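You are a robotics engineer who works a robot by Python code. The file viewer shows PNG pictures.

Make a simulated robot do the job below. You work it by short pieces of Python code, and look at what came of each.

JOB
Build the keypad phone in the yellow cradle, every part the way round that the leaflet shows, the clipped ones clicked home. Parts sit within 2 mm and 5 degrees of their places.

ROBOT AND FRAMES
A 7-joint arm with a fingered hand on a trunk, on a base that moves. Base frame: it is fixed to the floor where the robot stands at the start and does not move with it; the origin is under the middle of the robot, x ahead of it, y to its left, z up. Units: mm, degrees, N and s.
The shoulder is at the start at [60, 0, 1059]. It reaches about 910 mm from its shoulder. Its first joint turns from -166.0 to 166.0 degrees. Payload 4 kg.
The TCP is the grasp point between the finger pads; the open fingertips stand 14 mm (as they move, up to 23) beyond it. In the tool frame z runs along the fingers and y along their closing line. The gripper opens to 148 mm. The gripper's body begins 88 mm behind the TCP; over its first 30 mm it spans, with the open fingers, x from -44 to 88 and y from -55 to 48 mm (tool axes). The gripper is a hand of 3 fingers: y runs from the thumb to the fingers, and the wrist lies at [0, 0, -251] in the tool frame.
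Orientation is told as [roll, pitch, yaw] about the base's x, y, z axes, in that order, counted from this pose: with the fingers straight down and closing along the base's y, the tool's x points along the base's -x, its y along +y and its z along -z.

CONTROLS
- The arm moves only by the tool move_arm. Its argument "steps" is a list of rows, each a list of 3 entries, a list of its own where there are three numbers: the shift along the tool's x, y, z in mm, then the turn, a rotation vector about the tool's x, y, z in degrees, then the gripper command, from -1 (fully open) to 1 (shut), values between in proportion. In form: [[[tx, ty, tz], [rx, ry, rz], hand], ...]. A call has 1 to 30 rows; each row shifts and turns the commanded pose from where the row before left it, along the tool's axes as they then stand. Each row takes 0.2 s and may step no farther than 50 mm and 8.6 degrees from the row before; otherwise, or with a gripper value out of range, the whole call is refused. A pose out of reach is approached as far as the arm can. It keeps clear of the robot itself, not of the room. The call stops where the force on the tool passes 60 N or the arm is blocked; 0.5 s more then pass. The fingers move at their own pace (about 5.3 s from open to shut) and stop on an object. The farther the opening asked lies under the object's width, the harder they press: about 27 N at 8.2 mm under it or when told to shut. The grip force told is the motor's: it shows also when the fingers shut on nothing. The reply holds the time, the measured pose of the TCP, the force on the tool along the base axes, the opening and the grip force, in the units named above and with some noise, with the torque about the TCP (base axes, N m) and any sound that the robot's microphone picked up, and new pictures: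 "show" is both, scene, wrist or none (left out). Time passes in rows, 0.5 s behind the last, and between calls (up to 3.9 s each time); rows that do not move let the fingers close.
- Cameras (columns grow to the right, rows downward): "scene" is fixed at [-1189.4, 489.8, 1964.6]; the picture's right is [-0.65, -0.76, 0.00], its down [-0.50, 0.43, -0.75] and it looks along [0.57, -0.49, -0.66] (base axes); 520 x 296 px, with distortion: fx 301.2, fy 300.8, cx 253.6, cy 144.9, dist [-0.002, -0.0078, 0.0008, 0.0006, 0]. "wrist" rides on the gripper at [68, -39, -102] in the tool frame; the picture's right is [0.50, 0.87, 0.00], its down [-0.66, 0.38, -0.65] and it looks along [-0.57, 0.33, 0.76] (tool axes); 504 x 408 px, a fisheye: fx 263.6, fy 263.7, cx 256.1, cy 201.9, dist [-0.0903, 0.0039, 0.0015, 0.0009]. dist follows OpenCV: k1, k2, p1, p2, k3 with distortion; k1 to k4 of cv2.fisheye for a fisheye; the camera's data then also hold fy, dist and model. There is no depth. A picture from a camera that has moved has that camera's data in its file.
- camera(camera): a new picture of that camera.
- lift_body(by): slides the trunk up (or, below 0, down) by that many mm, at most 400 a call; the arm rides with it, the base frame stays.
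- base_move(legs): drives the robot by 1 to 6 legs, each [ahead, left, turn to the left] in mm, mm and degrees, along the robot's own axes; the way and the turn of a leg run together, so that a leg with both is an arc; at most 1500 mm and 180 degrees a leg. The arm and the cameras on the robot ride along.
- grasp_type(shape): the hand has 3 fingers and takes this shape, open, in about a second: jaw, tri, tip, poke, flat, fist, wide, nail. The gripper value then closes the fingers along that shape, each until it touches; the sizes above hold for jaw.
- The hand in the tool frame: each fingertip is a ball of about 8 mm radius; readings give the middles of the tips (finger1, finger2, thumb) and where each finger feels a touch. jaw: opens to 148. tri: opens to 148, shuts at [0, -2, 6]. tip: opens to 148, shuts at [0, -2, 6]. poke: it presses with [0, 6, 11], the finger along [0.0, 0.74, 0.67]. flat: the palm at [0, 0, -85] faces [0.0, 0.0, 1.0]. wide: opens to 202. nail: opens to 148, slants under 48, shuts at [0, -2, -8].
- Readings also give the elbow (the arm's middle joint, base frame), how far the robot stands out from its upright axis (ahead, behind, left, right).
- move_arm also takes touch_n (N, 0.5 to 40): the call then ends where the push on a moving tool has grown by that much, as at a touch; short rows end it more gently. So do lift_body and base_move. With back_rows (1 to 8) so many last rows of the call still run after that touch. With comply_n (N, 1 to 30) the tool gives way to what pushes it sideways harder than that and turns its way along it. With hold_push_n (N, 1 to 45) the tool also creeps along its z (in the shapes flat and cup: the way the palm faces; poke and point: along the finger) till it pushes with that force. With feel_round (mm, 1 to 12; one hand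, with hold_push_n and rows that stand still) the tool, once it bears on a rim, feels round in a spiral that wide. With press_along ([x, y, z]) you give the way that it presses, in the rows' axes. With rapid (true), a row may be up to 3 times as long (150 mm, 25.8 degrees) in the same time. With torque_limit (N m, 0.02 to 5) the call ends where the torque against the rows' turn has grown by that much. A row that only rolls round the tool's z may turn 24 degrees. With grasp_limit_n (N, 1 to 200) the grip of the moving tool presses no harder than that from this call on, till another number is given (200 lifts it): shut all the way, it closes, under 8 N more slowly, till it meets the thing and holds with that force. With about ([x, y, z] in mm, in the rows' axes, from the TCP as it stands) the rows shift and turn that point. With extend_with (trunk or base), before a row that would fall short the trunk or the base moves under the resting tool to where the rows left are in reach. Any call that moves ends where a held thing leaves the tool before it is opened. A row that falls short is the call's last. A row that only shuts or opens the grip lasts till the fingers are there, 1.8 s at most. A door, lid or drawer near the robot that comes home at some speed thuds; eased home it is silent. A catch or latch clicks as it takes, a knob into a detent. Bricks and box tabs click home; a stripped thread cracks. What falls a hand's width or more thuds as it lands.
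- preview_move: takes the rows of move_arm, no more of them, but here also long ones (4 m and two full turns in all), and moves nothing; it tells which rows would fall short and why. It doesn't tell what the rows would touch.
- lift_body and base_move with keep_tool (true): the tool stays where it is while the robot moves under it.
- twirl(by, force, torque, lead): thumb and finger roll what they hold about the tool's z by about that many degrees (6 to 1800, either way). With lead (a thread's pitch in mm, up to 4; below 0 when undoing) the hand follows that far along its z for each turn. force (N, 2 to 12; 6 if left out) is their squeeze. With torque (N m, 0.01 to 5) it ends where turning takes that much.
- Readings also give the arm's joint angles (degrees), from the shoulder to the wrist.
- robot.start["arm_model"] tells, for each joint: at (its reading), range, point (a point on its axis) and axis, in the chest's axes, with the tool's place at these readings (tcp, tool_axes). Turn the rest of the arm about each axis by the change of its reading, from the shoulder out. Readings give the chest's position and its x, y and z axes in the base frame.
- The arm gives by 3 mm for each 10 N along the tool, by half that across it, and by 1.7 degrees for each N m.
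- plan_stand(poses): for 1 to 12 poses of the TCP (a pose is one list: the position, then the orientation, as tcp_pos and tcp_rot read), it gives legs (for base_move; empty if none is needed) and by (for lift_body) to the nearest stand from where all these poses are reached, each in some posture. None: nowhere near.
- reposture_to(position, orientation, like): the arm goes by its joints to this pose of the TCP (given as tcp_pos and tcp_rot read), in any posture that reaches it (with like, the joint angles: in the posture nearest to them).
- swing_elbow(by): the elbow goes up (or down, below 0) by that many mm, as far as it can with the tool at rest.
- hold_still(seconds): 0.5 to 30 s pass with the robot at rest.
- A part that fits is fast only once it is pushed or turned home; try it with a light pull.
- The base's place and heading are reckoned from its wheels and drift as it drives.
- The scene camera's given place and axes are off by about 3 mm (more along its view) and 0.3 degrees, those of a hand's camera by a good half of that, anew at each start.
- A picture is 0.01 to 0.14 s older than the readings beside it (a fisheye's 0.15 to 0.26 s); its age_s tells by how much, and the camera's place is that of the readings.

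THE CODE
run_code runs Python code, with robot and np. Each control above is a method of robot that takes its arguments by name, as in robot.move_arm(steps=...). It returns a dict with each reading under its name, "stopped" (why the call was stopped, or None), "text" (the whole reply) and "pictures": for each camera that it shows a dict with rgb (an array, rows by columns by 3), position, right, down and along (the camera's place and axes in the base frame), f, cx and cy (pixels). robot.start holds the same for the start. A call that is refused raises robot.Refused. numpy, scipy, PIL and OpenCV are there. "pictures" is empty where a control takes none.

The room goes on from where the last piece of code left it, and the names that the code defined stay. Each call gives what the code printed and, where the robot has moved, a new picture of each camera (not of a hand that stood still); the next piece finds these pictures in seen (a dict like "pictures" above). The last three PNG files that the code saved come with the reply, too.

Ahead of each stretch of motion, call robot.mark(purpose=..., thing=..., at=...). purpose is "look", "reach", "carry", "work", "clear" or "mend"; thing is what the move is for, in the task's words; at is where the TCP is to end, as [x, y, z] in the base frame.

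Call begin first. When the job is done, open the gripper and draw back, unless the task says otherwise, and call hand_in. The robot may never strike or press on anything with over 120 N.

Request:
begin()

```text
The code runs in /workdir/runs/start0.
time_s: 0.0
tcp_pos: [338.8, -102.4, 1043.5]
tcp_rot: [0.0, 0.0, 0.0]
wrist_force: [0.1, -0.4, 0.4]
wrist_torque: [0.03, 0.0, -0.02]
width: 147.9
grip_force: 0.2
shape: jaw
fingertips: [[70.8, 41.5, 5.5], [-71.2, 40.6, 6.7], [0.0, -81.5, 6.6]]
joint angles: [-16.2, -9.8, -32.6, 123.2, -5.8, 65.2, -103.6]
elbow: [38.1, -27.9, 1395.5]
trunk travel left (down, up): [-494.0, 96.0]
robot x, y, heading: [0.2, 0.2, -0.1]
stands out: [421.0, 285.0, 334.0, 261.0]
chest position: [0.7, 0.1, 1058.4]
chest axes: [[1.0, 0.0, 0.0], [0.0, 1.0, 0.0], [0.0, 0.0, 1.0]]
at 0 s; pictures: scene, wrist
```

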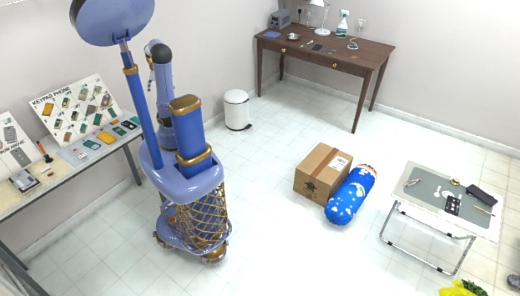

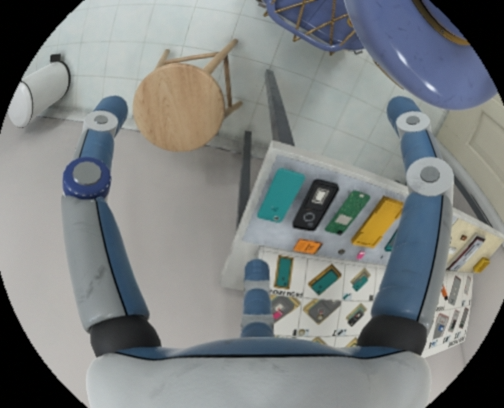

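```python
import numpy as np, cv2
from PIL import Image
s=robot.start
print(s.keys())
for k,v in s.items():
    if k not in('pictures',): print(k, v)
for n,p in s['pictures'].items():
    print(n,{k:(v if k!='rgb' else v.shape) for k,v in p.items()})
sc=s['pictures']['scene']['rgb']; wr=s['pictures']['wrist']['rgb']
Image.fromarray(sc[50:230,0:180]).resize((1080,1080),Image.LANCZOS).save('a.png')
Image.fromarray(wr[120:370,200:504]).resize((1216,1000),Image.LANCZOS).save('b.png')
```

```text
dict_keys(['stopped', 'text', 'time_s', 'tcp_pos', 'tcp_rot', 'wrist_force', 'wrist_torque', 'width', 'grip_force', 'shape', 'fingertips', 'joint angles', 'elbow', 'trunk travel left (down, up)', 'robot x, y, heading', 'stands out', 'chest position', 'chest axes', 'pictures', 'arm_model'])
stopped None
text time_s: 0.0
tcp_pos: [338.8, -102.4, 1043.5]
tcp_rot: [0.0, 0.0, 0.0]
wrist_force: [0.1, -0.4, 0.4]
wrist_torque: [0.03, 0.0, -0.02]
width: 147.9
grip_force: 0.2
shape: jaw
fingertips: [[70.8, 41.5, 5.5], [-71.2, 40.6, 6.7], [0.0, -81.5, 6.6]]
joint angles: [-16.2, -9.8, -32.6, 123.2, -5.8, 65.2, -103.6]
elbow: [38.1, -27.9, 1395.5]
trunk travel left (down, up): [-494.0, 96.0]
robot x, y, heading: [0.2, 0.2, -0.1]
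stands out: [421.0, 285.0, 334.0, 261.0]
chest position: [0.7, 0.1, 1058.4]
chest axes: [[1.0, 0.0, 0.0], [0.0, 1.0, 0.0], [0.0, 0.0, 1.0]]
time_s 0.0
tcp_pos [338.8, -102.4, 1043.5]
tcp_rot [0.0, 0.0, 0.0]
wrist_force [0.1, -0.4, 0.4]
wrist_torque [0.03, 0.0, -0.02]
width 147.9
grip_force 0.2
shape jaw
fingertips [[70.8, 41.5, 5.5], [-71.2, 40.6, 6.7], [0.0, -81.5, 6.6]]
joint angles [-16.2, -9.8, -32.6, 123.2, -5.8, 65.2, -103.6]
elbow [38.1, -27.9, 1395.5]
trunk travel left (down, up) [-494.0, 96.0]
robot x, y, heading [0.2, 0.2, -0.1]
stands out [421.0, 285.0, 334.0, 261.0]
chest position [0.7, 0.1, 1058.4]
chest axes [[1.0, 0.0, 0.0], [0.0, 1.0, 0.0], [0.0, 0.0, 1.0]]
arm_model {'at': [-16.15, -9.85, -32.57, 123.21, -5.82, 65.23, -103.58], 'range': [[-164.0, 164.0], [-84.0, 118.0], [-147.0, 147.0], [2.0, 147.0], [-164.0, 164.0], [-115.0, 115.0], [-172.0, 172.0]], 'point': [[60.0, 0.0, -161.7], [60.0, 0.0, 0.2], [43.4, -4.9, 99.7], [39.3, -26.5, 337.1], [144.6, -55.8, 326.7], [338.6, -102.7, 234.6], [338.6, -102.6, 164.6]], 'axis': [[0.0, 0.0, -1.0], [-0.2782, 0.9605, 0.0], [-0.1643, -0.0476, 0.9853], [0.275, 0.957, 0.0921], [0.8826, -0.2132, -0.419], [0.2349, 0.972, 0.0], [0.0, 0.0, -1.0]], 'slides': [False, False, False, False, False, False, False], 'tcp': [338.6, -102.6, -16.1], 'tool_axes': [[-1.0, 0.0, 0.0], [0.0, 1.0, 0.0], [0.0, 0.0, -1.0]]}
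scene {'position': array([-1189.4,   489.8,  1964.6]), 'right': array([-0.6514, -0.7587,  0.    ]), 'down': array([-0.4983,  0.4278, -0.7541]), 'along': array([ 0.5722, -0.4913, -0.6567]), 'f': 301.2, 'cx': 253.6, 'cy': 144.9, 'fy': 300.8, 'dist': array([-0.002 , -0.0078,  0.0008,  0.0006,  0.    ]), 'model': 'radial', 'age_s': 0.026, 'rgb': (296, 520, 3)}
wrist {'position': array([ 271.1, -142.2, 1144.7]), 'right': array([-4.994e-01,  8.664e-01,  2.000e-04]), 'down': array([0.6558, 0.3779, 0.6536]), 'along': array([ 0.5662,  0.3265, -0.7569]), 'f': 263.6, 'cx': 256.1, 'cy': 201.9, 'fy': 263.7, 'dist': array([-0.0903,  0.0039,  0.0015,  0.0009]), 'model': 'fisheye', 'age_s': 0.196, 'rgb': (408, 504, 3)}
at 0 s; pictures: a.png, b.png
```

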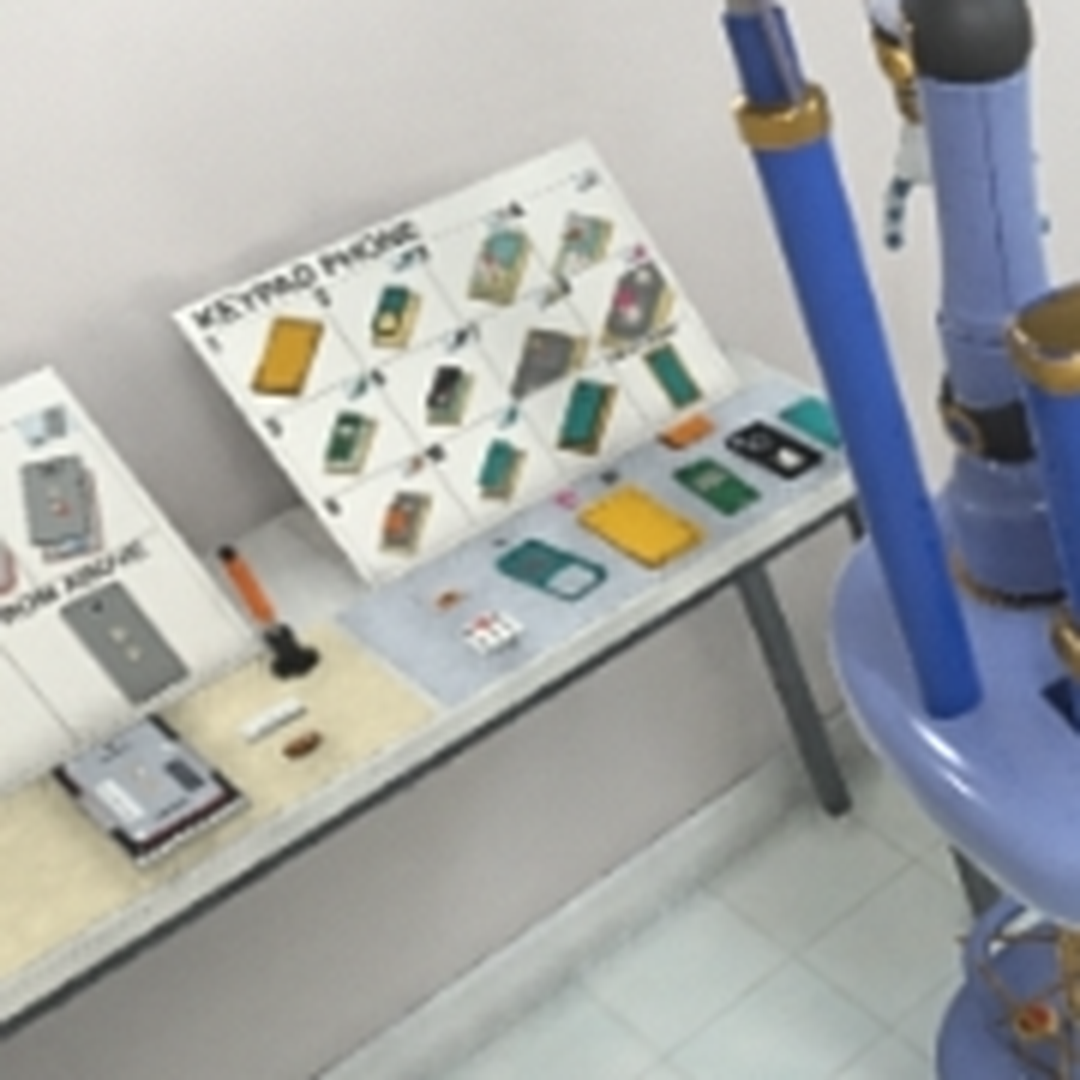

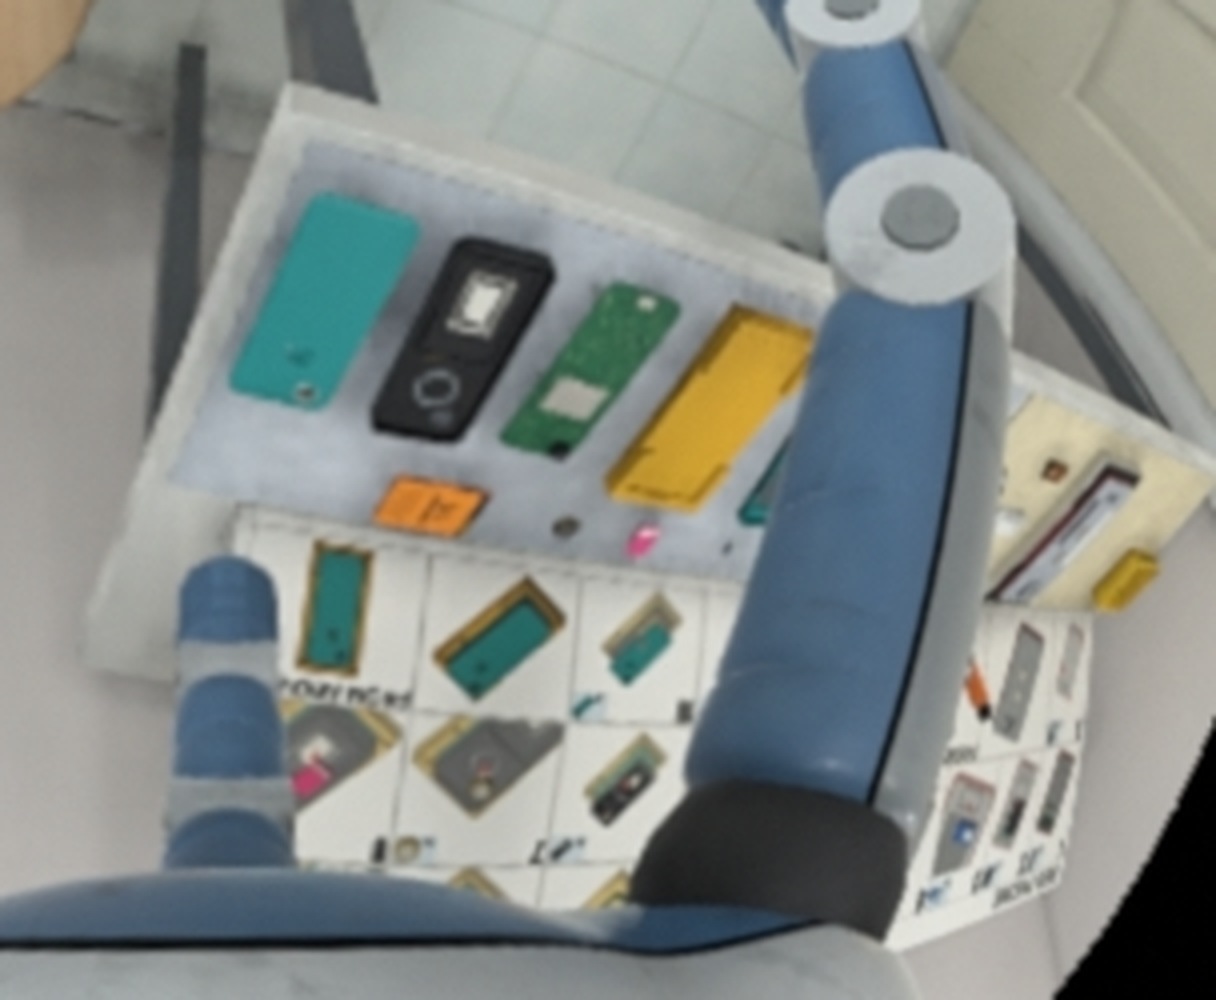

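```python
from scipy.spatial.transform import Rotation as Rot
def K(p): return np.array([[p['f'],0,p['cx']],[0,p.get('fy',p['f']),p['cy']],[0,0,1.]])
def Rc(p): return np.array([p['right'],p['down'],p['along']]).T
def ray(p,uv):
    uv=np.array(uv,float).reshape(-1,1,2)
    if p['model']=='fisheye':
        x=(uv[:,0,0]-p['cx'])/p['f']; y=(uv[:,0,1]-p['cy'])/p['fy']
        td=np.hypot(x,y); th=td.copy(); k=p['dist']
        for _ in range(20):
            f=th*(1+k[0]*th**2+k[1]*th**4+k[2]*th**6+k[3]*th**8)-td
            df=1+3*k[0]*th**2+5*k[1]*th**4+7*k[2]*th**6+9*k[3]*th**8
            th-=f/df
        s_=np.sin(th)/np.maximum(td,1e-9)
        d=np.c_[x*s_,y*s_,np.cos(th)]
    else:
        n=cv2.undistortPoints(uv,K(p),np.array(p['dist']))[:,0]
        d=np.c_[n,np.ones(len(n))]
    d=d@Rc(p).T
    return d/np.linalg.norm(d,axis=1,keepdims=True)
def proj(p,X):
    X=np.array(X,float).reshape(-1,3)
    c=(X-p['position'])@Rc(p)
    if p['model']=='fisheye':
        r=np.hypot(c[:,0],c[:,1]); th=np.arctan2(r,c[:,2]); k=p['dist']
        td=th*(1+k[0]*th**2+k[1]*th**4+k[2]*th**6+k[3]*th**8)
        s_=td/np.maximum(r,1e-9)
        return np.c_[p['cx']+p['f']*c[:,0]*s_,p['cy']+p['fy']*c[:,1]*s_]
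    uv,_=cv2.projectPoints(c,np.zeros(3),np.zeros(3),K(p),np.array(p['dist']))
    return uv[:,0]
def tri(obs):
    A=np.zeros((3,3));b=np.zeros(3)
    for p,uv in obs:
        d=ray(p,uv)[0];M=np.eye(3)-np.outer(d,d);A+=M;b+=M@p['position']
    X=np.linalg.solve(A,b)
    return X,[np.round(proj(p,X)[0]-uv,1) for p,uv in obs]
def onz(p,uv,z):
    d=ray(p,uv);t=(z-p['position'][2])/d[:,2]
    return p['position']+d*t[:,None]
np.set_printoptions(precision=2,suppress=True,linewidth=150)
S0=s['pictures']['scene'];W0=s['pictures']['wrist']
def a(u,v): return [u/6-0.5,v/6+50-0.5]
def b(u,v): return [u/4+200-.5,v/4+120-.5]
for n,u,v in [('battery',a(688,432),b(432,505)),('pink',a(567,499),b(644,540)),('speaker',a(609,477),b(566,526)),('frame white',a(785,460),b(482,303)),('shield',a(710,478),b(575,398)),('small',a(501,543),b(728,547))]:
    print(n,*tri([(S0,u),(W0,v)]))
```

```text
battery [575.69 155.02 807.22] [array([0.2, 0.2]), array([-0. ,  0.8])]
pink [545.57 293.38 805.54] [array([0.2, 0.2]), array([-0. ,  0.8])]
speaker [563.73 245.83 798.61] [array([0.3, 0.3]), array([-0. ,  1.1])]
frame white [461.05  94.86 804.87] [array([0.5, 0.3]), array([0.3, 2. ])]
shield [479.68 168.55 808.32] [array([0.3, 0.2]), array([0.1, 1.1])]
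small [531.17 367.15 797.16] [array([0.1, 0.1]), array([-0. ,  0.4])]
at 0 s; pictures: none, as the robot has not moved
```

```python
def ortho(p,c,z,half=(300,300),res=0.6,ang=0,grid=None):
    # view with 'ahead' (angle ang) up
    a_=np.radians(ang); f=np.array([np.cos(a_),np.sin(a_),0]); r=np.array([np.sin(a_),-np.cos(a_),0])
    us=np.arange(-half[0],half[0],res); vs=np.arange(half[1],-half[1],-res)
    U,V=np.meshgrid(us,vs)
    X=np.array([c[0],c[1],z])+U[...,None]*r+V[...,None]*f
    uv=proj(p,X.reshape(-1,3)).reshape(U.shape+(2,)).astype(np.float32)
    im=cv2.remap(p['rgb'],uv[...,0],uv[...,1],cv2.INTER_CUBIC)
    if grid:
        im=im.copy()
        for g in np.arange(-(half[0]//grid)*grid,half[0],grid):
            x=int(round((g+half[0])/res)); cv2.line(im,(x,0),(x,12),(255,0,0),1); cv2.putText(im,str(int(g)),(x+2,22),0,0.4,(255,0,0),1)
        for g in np.arange(-(half[1]//grid)*grid,half[1],grid):
            y=int(round((half[1]-g)/res)); cv2.line(im,(0,y),(12,y),(255,0,0),1); cv2.putText(im,str(int(g)),(14,y+4),0,0.4,(255,0,0),1)
    return im
def save(im,n): Image.fromarray(np.clip(im,0,255).astype(np.uint8)).save(n)
save(ortho(S0,(500,400),798,(600,300),1,0,100),'a.png')
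save(ortho(W0,(500,400),798,(600,300),1,0,100),'b.png')
print(onz(S0,[a(0,1020),a(855,485),a(370,590),a(745,390),a(745,350),a(215,560)],798))
print(onz(W0,[b(290,85),b(830,265),b(85,660),b(1210,455)],798))
```

```text
[[194.37 849.22 798.  ]
 [387.33  55.87 798.  ]
 [541.68 488.15 798.  ]
 [628.42  73.98 798.  ]
 [705.38  42.   798.  ]
 [691.81 593.51 798.  ]]
[[415.3  -31.9  798.  ]
 [350.22 238.07 798.  ]
 [817.31  68.35 798.  ]
 [201.66 891.83 798.  ]]
at 0 s; pictures: a.png, b.png
```

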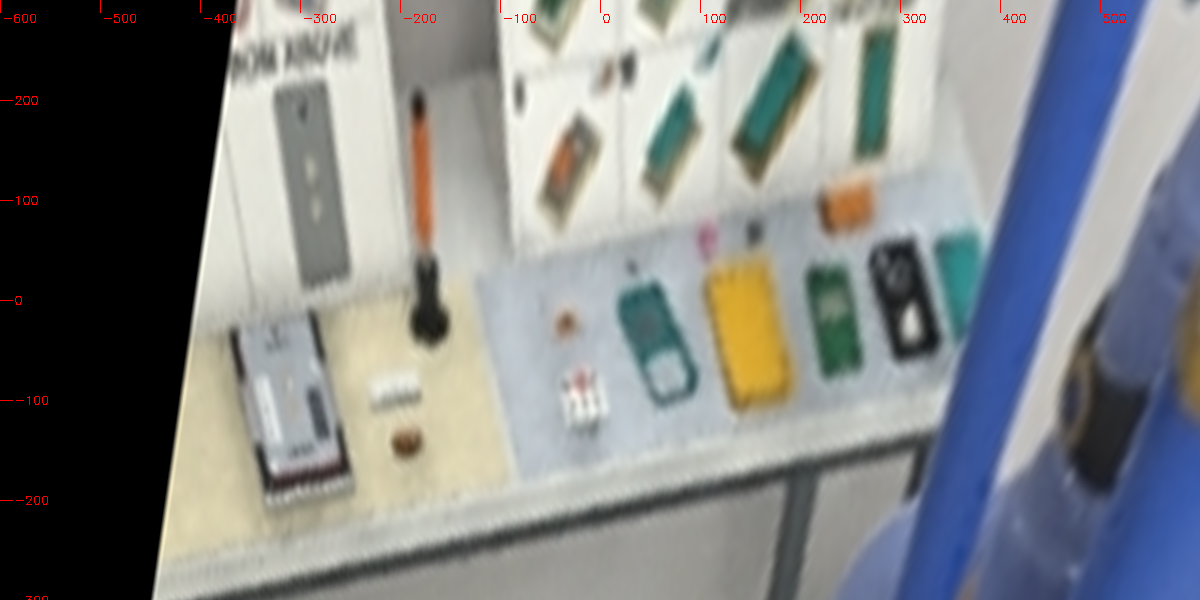

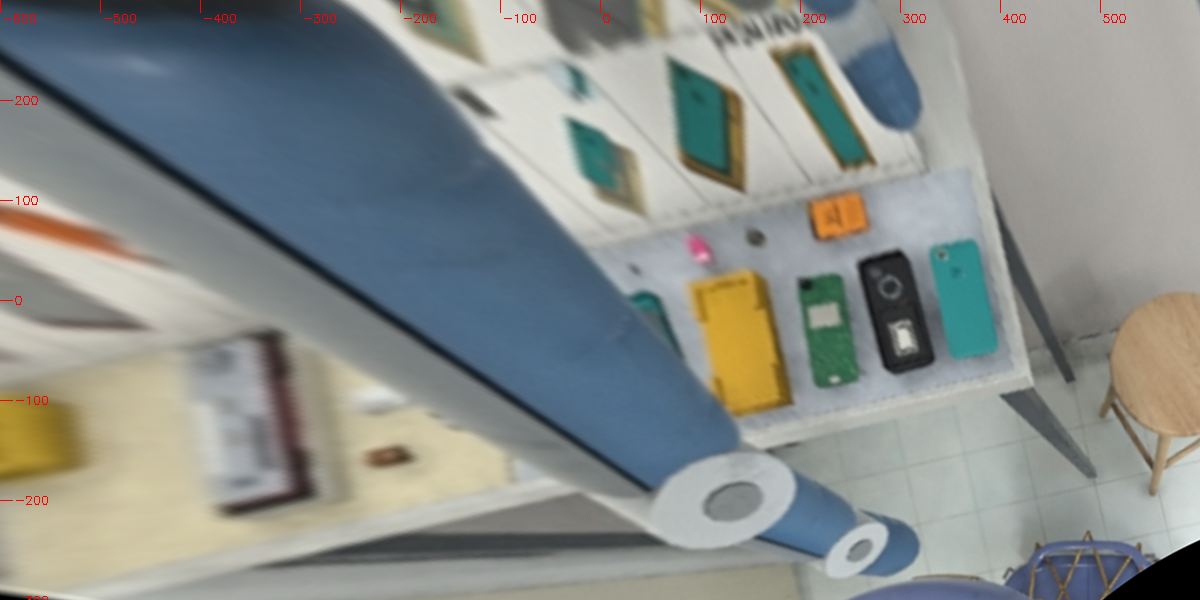

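```python
def snap(cam,n=6):
    ps=[robot.camera(camera=cam) for _ in range(n)]
    ps=[q['pictures'][cam] for q in ps]
    p=dict(ps[-1]); p['rgb']=np.mean([q['rgb'].astype(np.float32) for q in ps],0)
    for k in('position','right','down','along'): p[k]=np.mean([q[k] for q in ps],0)
    return p
r=robot.camera(camera='scene'); print(r['text'])
S1=snap('scene',8); W1=snap('wrist',8)
r=robot.camera(camera='wrist'); print(r['text'])
HEAD=13.3
ef=np.array([np.cos(np.radians(HEAD)),np.sin(np.radians(HEAD)),0]); er=np.array([ef[1],-ef[0],0]); ez=np.array([0,0,1.])
BL=onz(S0,a(370,590),798)[0]; BR=onz(S0,a(745,390),798)[0]
for B,uv in((BL,a(172,315)),(BR,a(587,140))):
    d=ray(S0,uv)[0]; t=((B-S0['position'])@er)/(d@er); X=S0['position']+t*d
    print(B,X,(X-B)@ef,(X-B)@ez,np.degrees(np.arctan2((X-B)@ez,(X-B)@ef)))
def planeview(p,O,eu,ev,ur,vr,res):
    us=np.arange(ur[0],ur[1],res); vs=np.arange(vr[1],vr[0],-res)
    U,V=np.meshgrid(us,vs)
    X=np.array(O)+U[...,None]*eu+V[...,None]*ev
    uv=proj(p,X.reshape(-1,3)).reshape(U.shape+(2,)).astype(np.float32)
    return cv2.remap(p['rgb'].astype(np.float32),uv[...,0],uv[...,1],cv2.INTER_LANCZOS4)
```

```text
taken
taken
[541.68 488.15 798.  ] [ 674.86  519.63 1063.35] 136.84367105109922 265.35119224451773 62.71949050367624
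[628.42  73.98 798.  ] [ 777.86  109.3  1057.49] 153.5584180932938 259.48551186964346 59.383788673303705
at 0 s; pictures: none, as the robot has not moved
```

```python
ev=np.cos(np.radians(61))*ef+np.sin(np.radians(61))*ez
save(planeview(S1,BL,er,ev,(-10,440),(-10,320),0.4),'a.png')
save(planeview(W1,BL,er,ev,(-10,440),(-10,320),0.4),'b.png')
save(planeview(W1,[458,257,798],er,ef,(-100,280),(-100,170),0.3),'c.png')
```

```text
at 0 s; pictures: a.png, b.png, c.png
```

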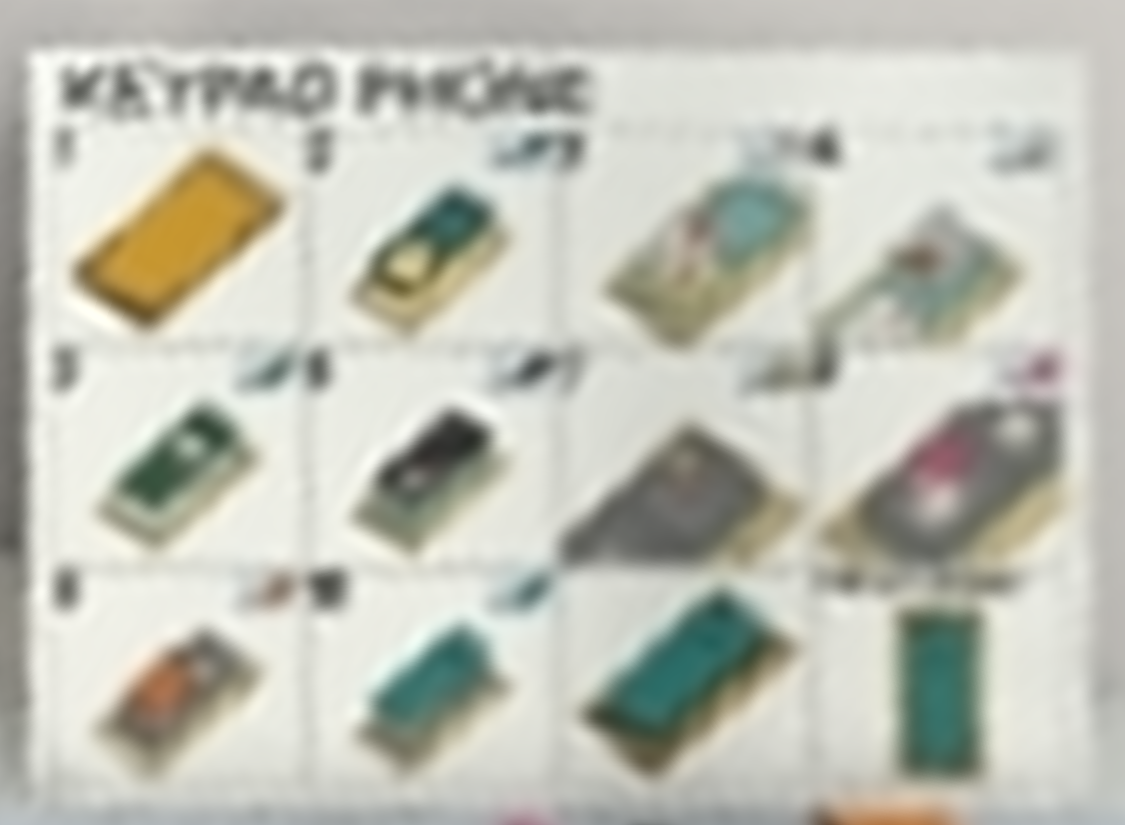

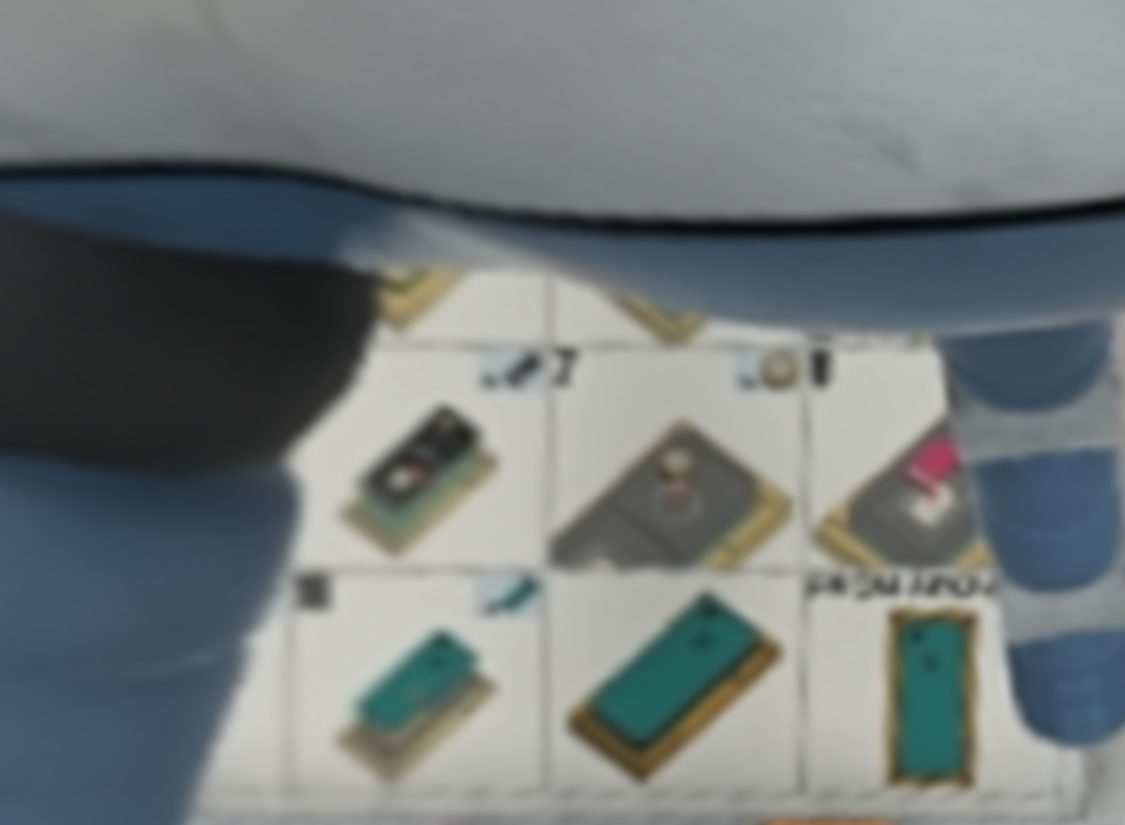

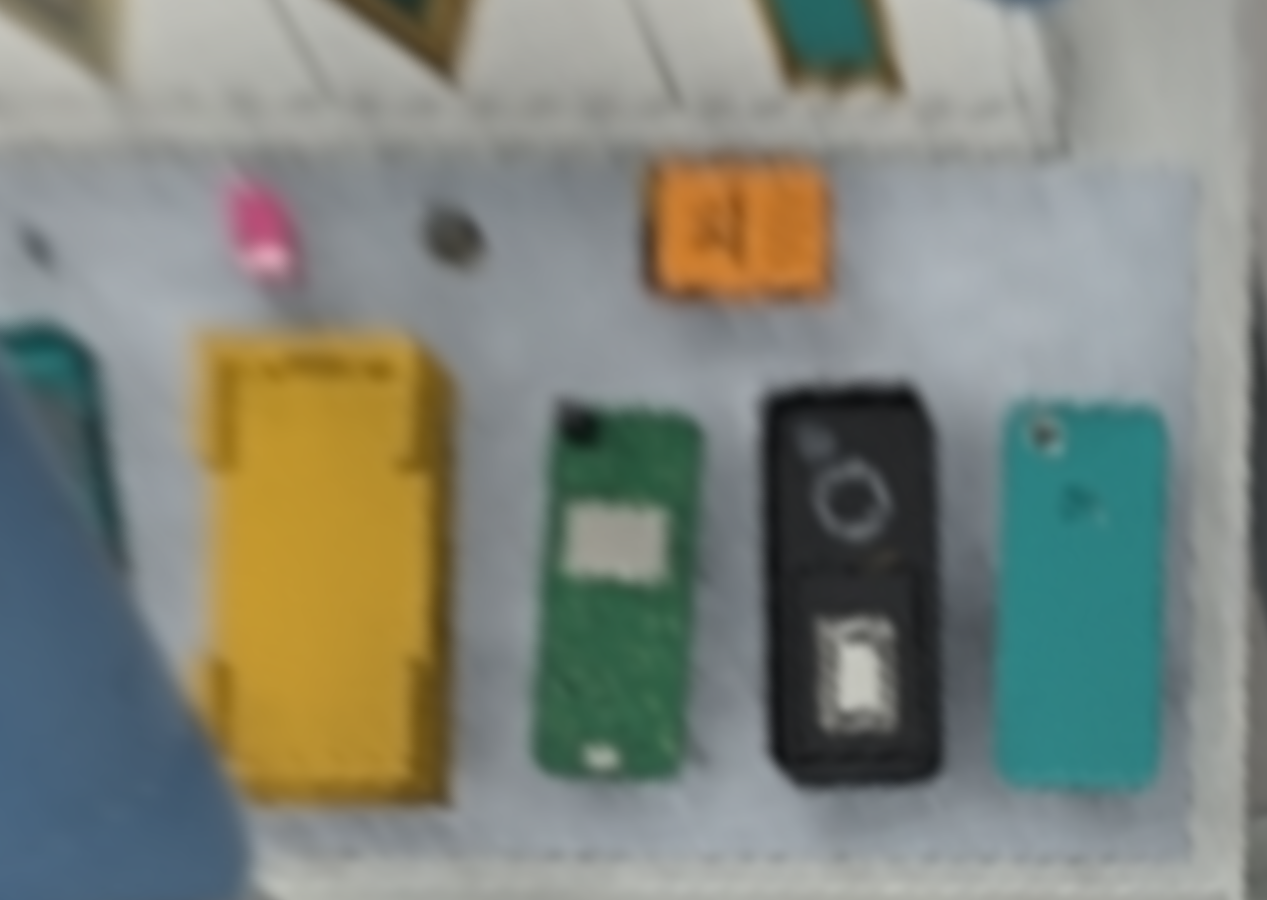

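```python
O=np.array([458.,257.,0]); Bm=np.array([er,ef,ez]).T
def Wd(u,v,z): return O+Bm@np.array([u,v,z],float)
def Bn(X): return (np.array(X,float)-O)@Bm
R0=np.diag([-1.,1,-1])
def Rof(rpy): return Rot.from_euler('xyz',rpy,degrees=True).as_matrix()@R0
def Ryaw(y,tilt=0,axis=None):
    R=Rof([0,0,HEAD+y])
    if tilt: R=Rot.from_rotvec(np.radians(tilt)*(er if axis is None else np.array(axis))).as_matrix()@R
    return R
st={'p':np.array(s['tcp_pos'],float),'R':Rof(s['tcp_rot']),'g':-1.0,'last':s}
def mkrows(wps,g=None,v=35,w=7,ease=True,gdelay=0):
    # wps: list of (pos,R); corners are rounded
    P=[st['p']]+[np.array(x[0],float) for x in wps]; Rs=[st['R']]
    for x in wps: Rs.append(Rs[-1] if x[1] is None else x[1])
    L=[max(np.linalg.norm(P[i+1]-P[i])/v,np.degrees(Rot.from_matrix(Rs[i].T@Rs[i+1]).magnitude())/w,1e-6) for i in range(len(wps))]
    cum=np.r_[0,np.cumsum(L)]; T=cum[-1]
    n=int(np.ceil(T+(1.0 if ease and T>1 else 0)-1e-6)); n=max(n,1)
    wt=np.ones(n)
    if ease and n>=3: wt[0]=wt[-1]=0.5
    ts=np.cumsum(wt)/wt.sum()*T
    rows=[];p=P[0];R=Rs[0]
    for j,t in enumerate(ts):
        i=min(np.searchsorted(cum,t-1e-9)-1,len(L)-1); i=max(i,0); f=np.clip((t-cum[i])/L[i],0,1)
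        pn=P[i]+(P[i+1]-P[i])*f; Rn=Rs[i]@Rot.from_rotvec(Rot.from_matrix(Rs[i].T@Rs[i+1]).as_rotvec()*f).as_matrix()
        gg=st['g'] if (g is None or j<gdelay) else g
        rows.append([list(map(float,R.T@(pn-p))),list(map(float,np.degrees(Rot.from_matrix(R.T@Rn).as_rotvec()))),float(gg)])
        p,R=pn,Rn
    return rows,p,R
def rep(r):
    st['last']=r
    print('t',r.get('time_s'),'stop',r['stopped'],'| tcp',Bn(r['tcp_pos']),'rot',np.array(r['tcp_rot'])-[0,0,HEAD],'F',np.array(r['wrist_force'])@Bm,'w',r['width'],'gf',r['grip_force'])
    skip=('time_s','tcp_pos','tcp_rot','wrist_force','width','grip_force','elbow','trunk travel','robot x','stands out','chest','shape')
    for l in r['text'].split('\n'):
        if not l.startswith(skip): print('   ',l)
def go(wps,g=None,v=35,w=7,still=0,ease=True,gdelay=0,**kw):
    rows,p,R=mkrows(wps,g,v,w,ease,gdelay)
    gg=rows[-1][2] if g is None else g
    rows+= [[[0,0,0],[0,0,0],float(gg)]]*still
    assert len(rows)<=30,len(rows)
    r=robot.move_arm(steps=rows,**kw)
    st['g']=gg
    if r['stopped'] or 'hold_push_n' in kw or 'comply_n' in kw:
        st['p']=np.array(r['tcp_pos'],float); st['R']=R if not r['stopped'] else Rof(r['tcp_rot'])
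    else: st['p'],st['R']=p,R
    rep(r); return r
def prev(wps,**k):
    rows,p,R=mkrows(wps,**k); print(len(rows),robot.preview_move(steps=rows)['text'])
def mark(purpose,thing,p): robot.mark(purpose=purpose,thing=thing,at=[float(round(x,1)) for x in p])
RL=Ryaw(-30,26)
PL1=Wd(105,125,1010); PL2=Wd(-95,125,1010)
print(Bn(st['p']),PL1,PL2)
prev([(PL1,RL),(PL2,RL),(Wd(-85,15,900),Ryaw(8))])
```

```text
[ 322.34 -198.68 1043.5 ] [ 603.8   183.57 1010.  ] [ 557.79  378.21 1010.  ]
25 every row is in reach
fingertips at the last pose, as now bent (base frame): [[372.0, 355.0, 893.0], [504.0, 407.0, 893.0], [483.0, 266.0, 893.0]]
at 0 s; pictures: scene, wrist
```

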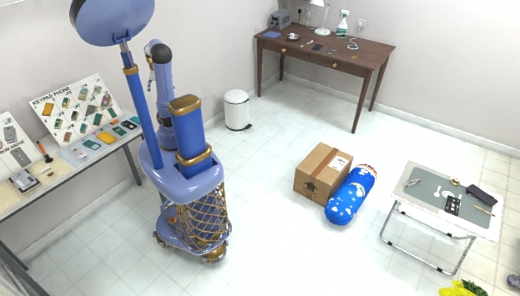

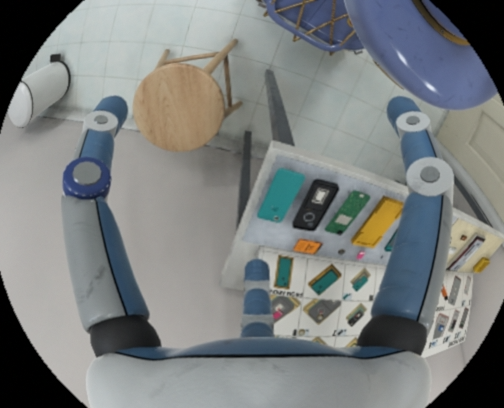

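```python
mark('look','leaflet',PL1)
r=go([(PL1,RL)],v=45)
L1=snap('wrist',8)
print(Bn(L1['position']))
save(planeview(L1,BL,er,ev,(160,440),(-10,300),0.25),'a.png')
```

```text
t 2.5 stop None | tcp [ 105.27  124.52 1008.5 ] rot [ 13.5 -21.9 -32.5] F [-0.63 -0.06 -0.4 ] w 147.9 gf 0.0
    wrist_torque: [0.03, 0.01, 0.03]
    fingertips: [[70.8, 41.5, 5.5], [-71.2, 40.6, 6.7], [0.0, -81.5, 6.6]]
    joint angles: [-33.0, 23.6, -17.0, 95.2, 7.4, 36.6, -59.5]
    joints allow a turn about the tool's z of: [270.0, -160.0]
[ 104.38   10.78 1068.4 ]
at 2 s; pictures: scene, wrist, a.png
```

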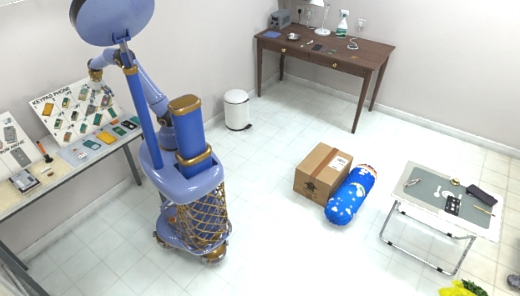

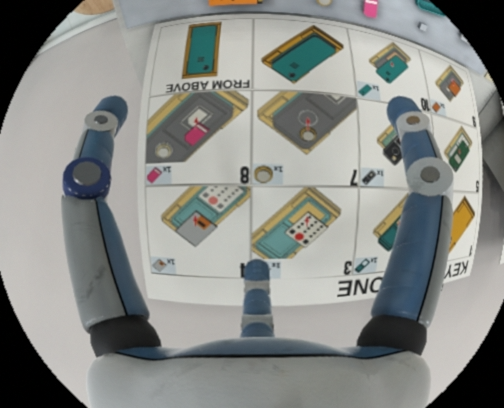

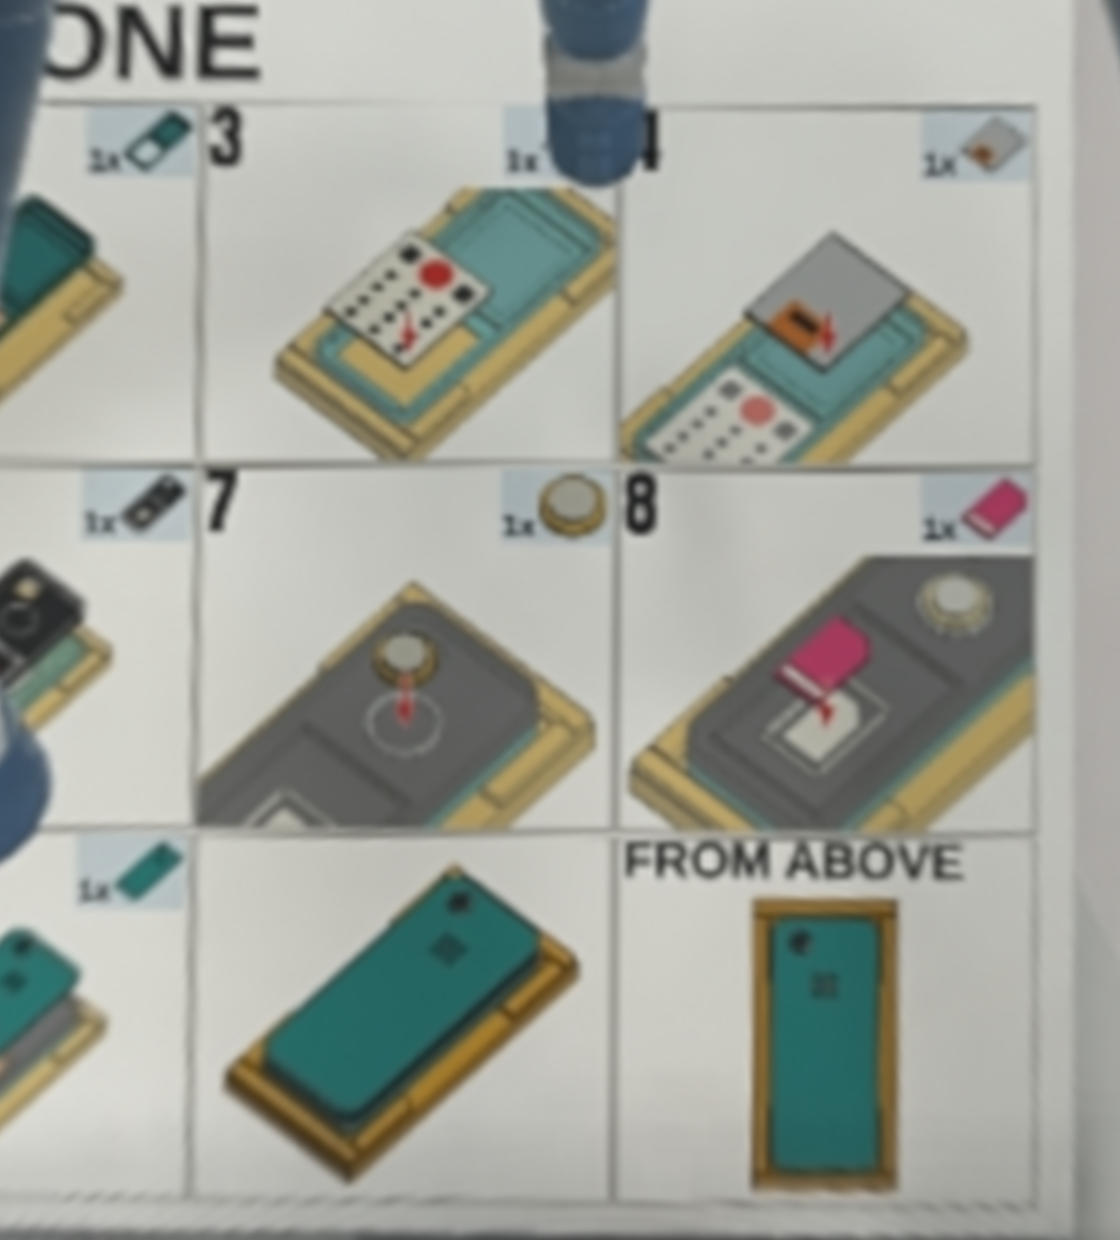

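```python
mark('look','leaflet',PL2)
r=go([(PL2,RL)],v=45)
L2=snap('wrist',8)
print(Bn(L2['position']))
save(planeview(L2,BL,er,ev,(-10,270),(-10,300),0.25),'a.png')
```

```text
t 4.2 stop None | tcp [ -94.85  123.84 1008.3 ] rot [ 13.5 -22.1 -32.6] F [0.  0.  0.3] w 147.9 gf 0.0
    wrist_torque: [0.03, 0.03, 0.01]
    fingertips: [[70.8, 41.5, 5.5], [-71.2, 40.6, 6.7], [0.0, -81.5, 6.6]]
    joint angles: [-55.8, 34.2, -21.0, 79.5, 0.2, 44.9, -33.0]
    joints allow a turn about the tool's z of: [240.0, -160.0]
[ -94.83    8.75 1065.6 ]
at 4 s; pictures: scene, wrist, a.png
```

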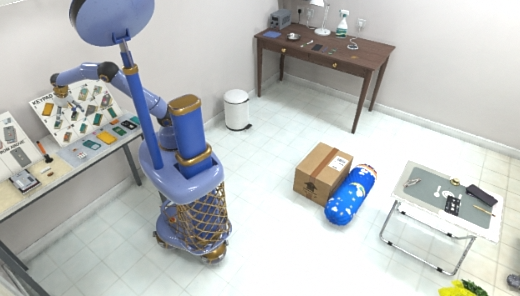

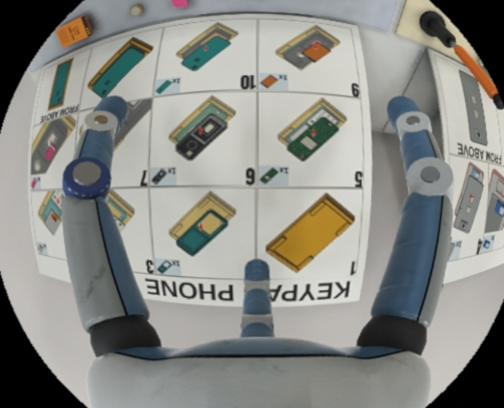

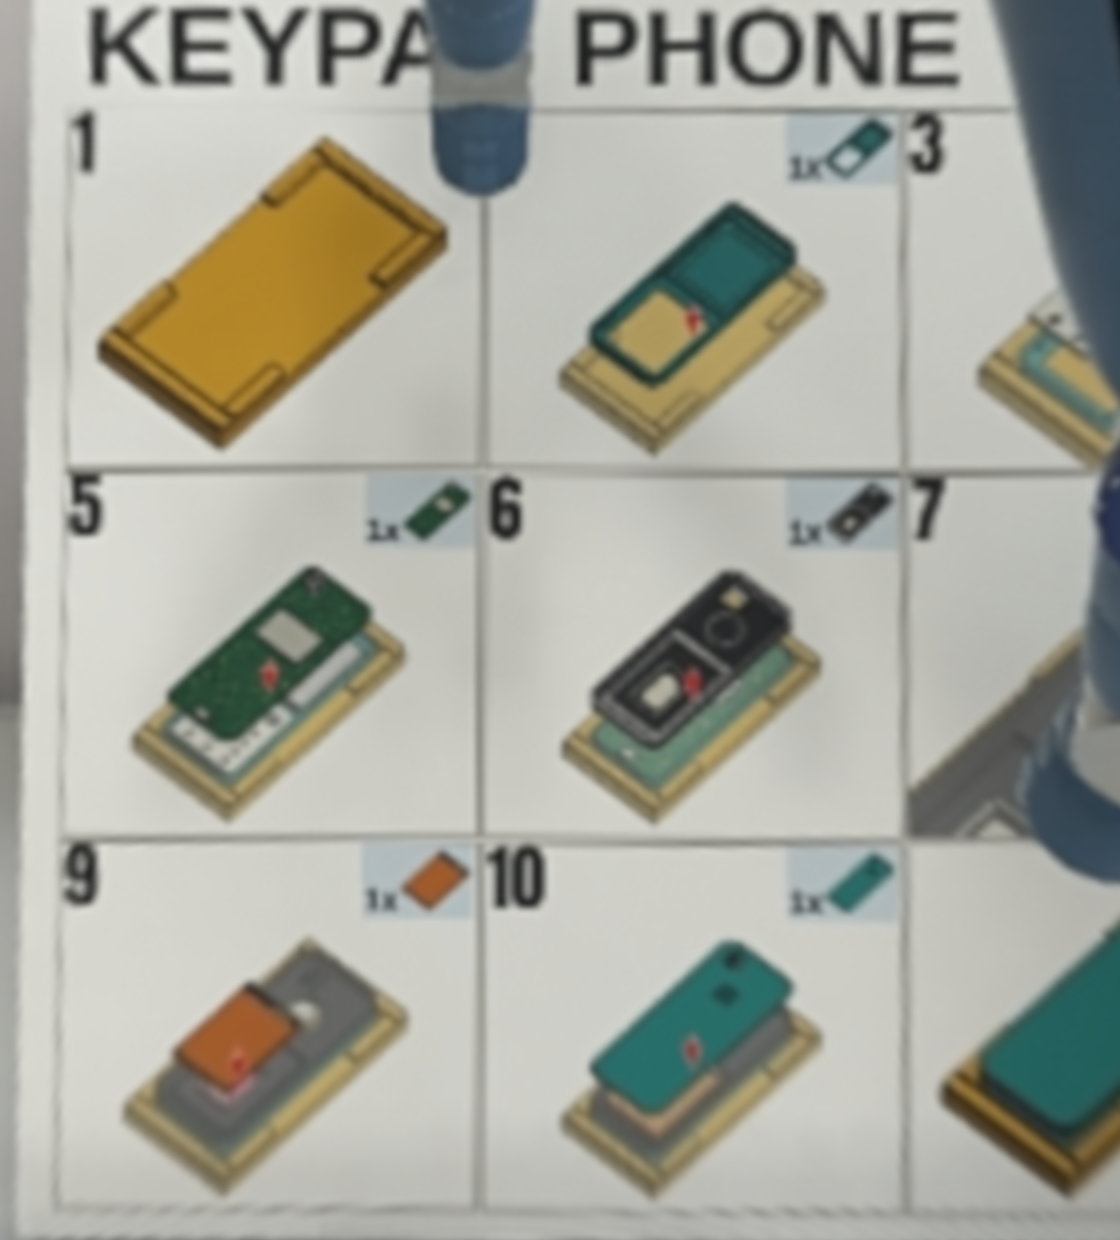

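```python
def sharp(im,s_=3,k=1.2): return im+k*(im-cv2.GaussianBlur(im,(0,0),s_))
def panel(p,c,r_): return sharp(planeview(p,BL,er,ev,(5+105*c,110+105*c),(180-91*r_,271-91*r_),0.16),5,1.0)
save(np.vstack([np.hstack([panel(L2,0,0),panel(L2,1,0)]),np.hstack([panel(L1,2,0),panel(L1,3,0)])]),'a.png')
save(np.vstack([np.hstack([panel(L2,0,1),panel(L2,1,1)]),np.hstack([panel(L1,2,1),panel(L1,3,1)])]),'b.png')
save(sharp(planeview(S1,[458,257,800],er,ef,(-260,280),(-100,170),0.45),6,0.6),'c.png')
```

```text
at 4 s; pictures: a.png, b.png, c.png
```

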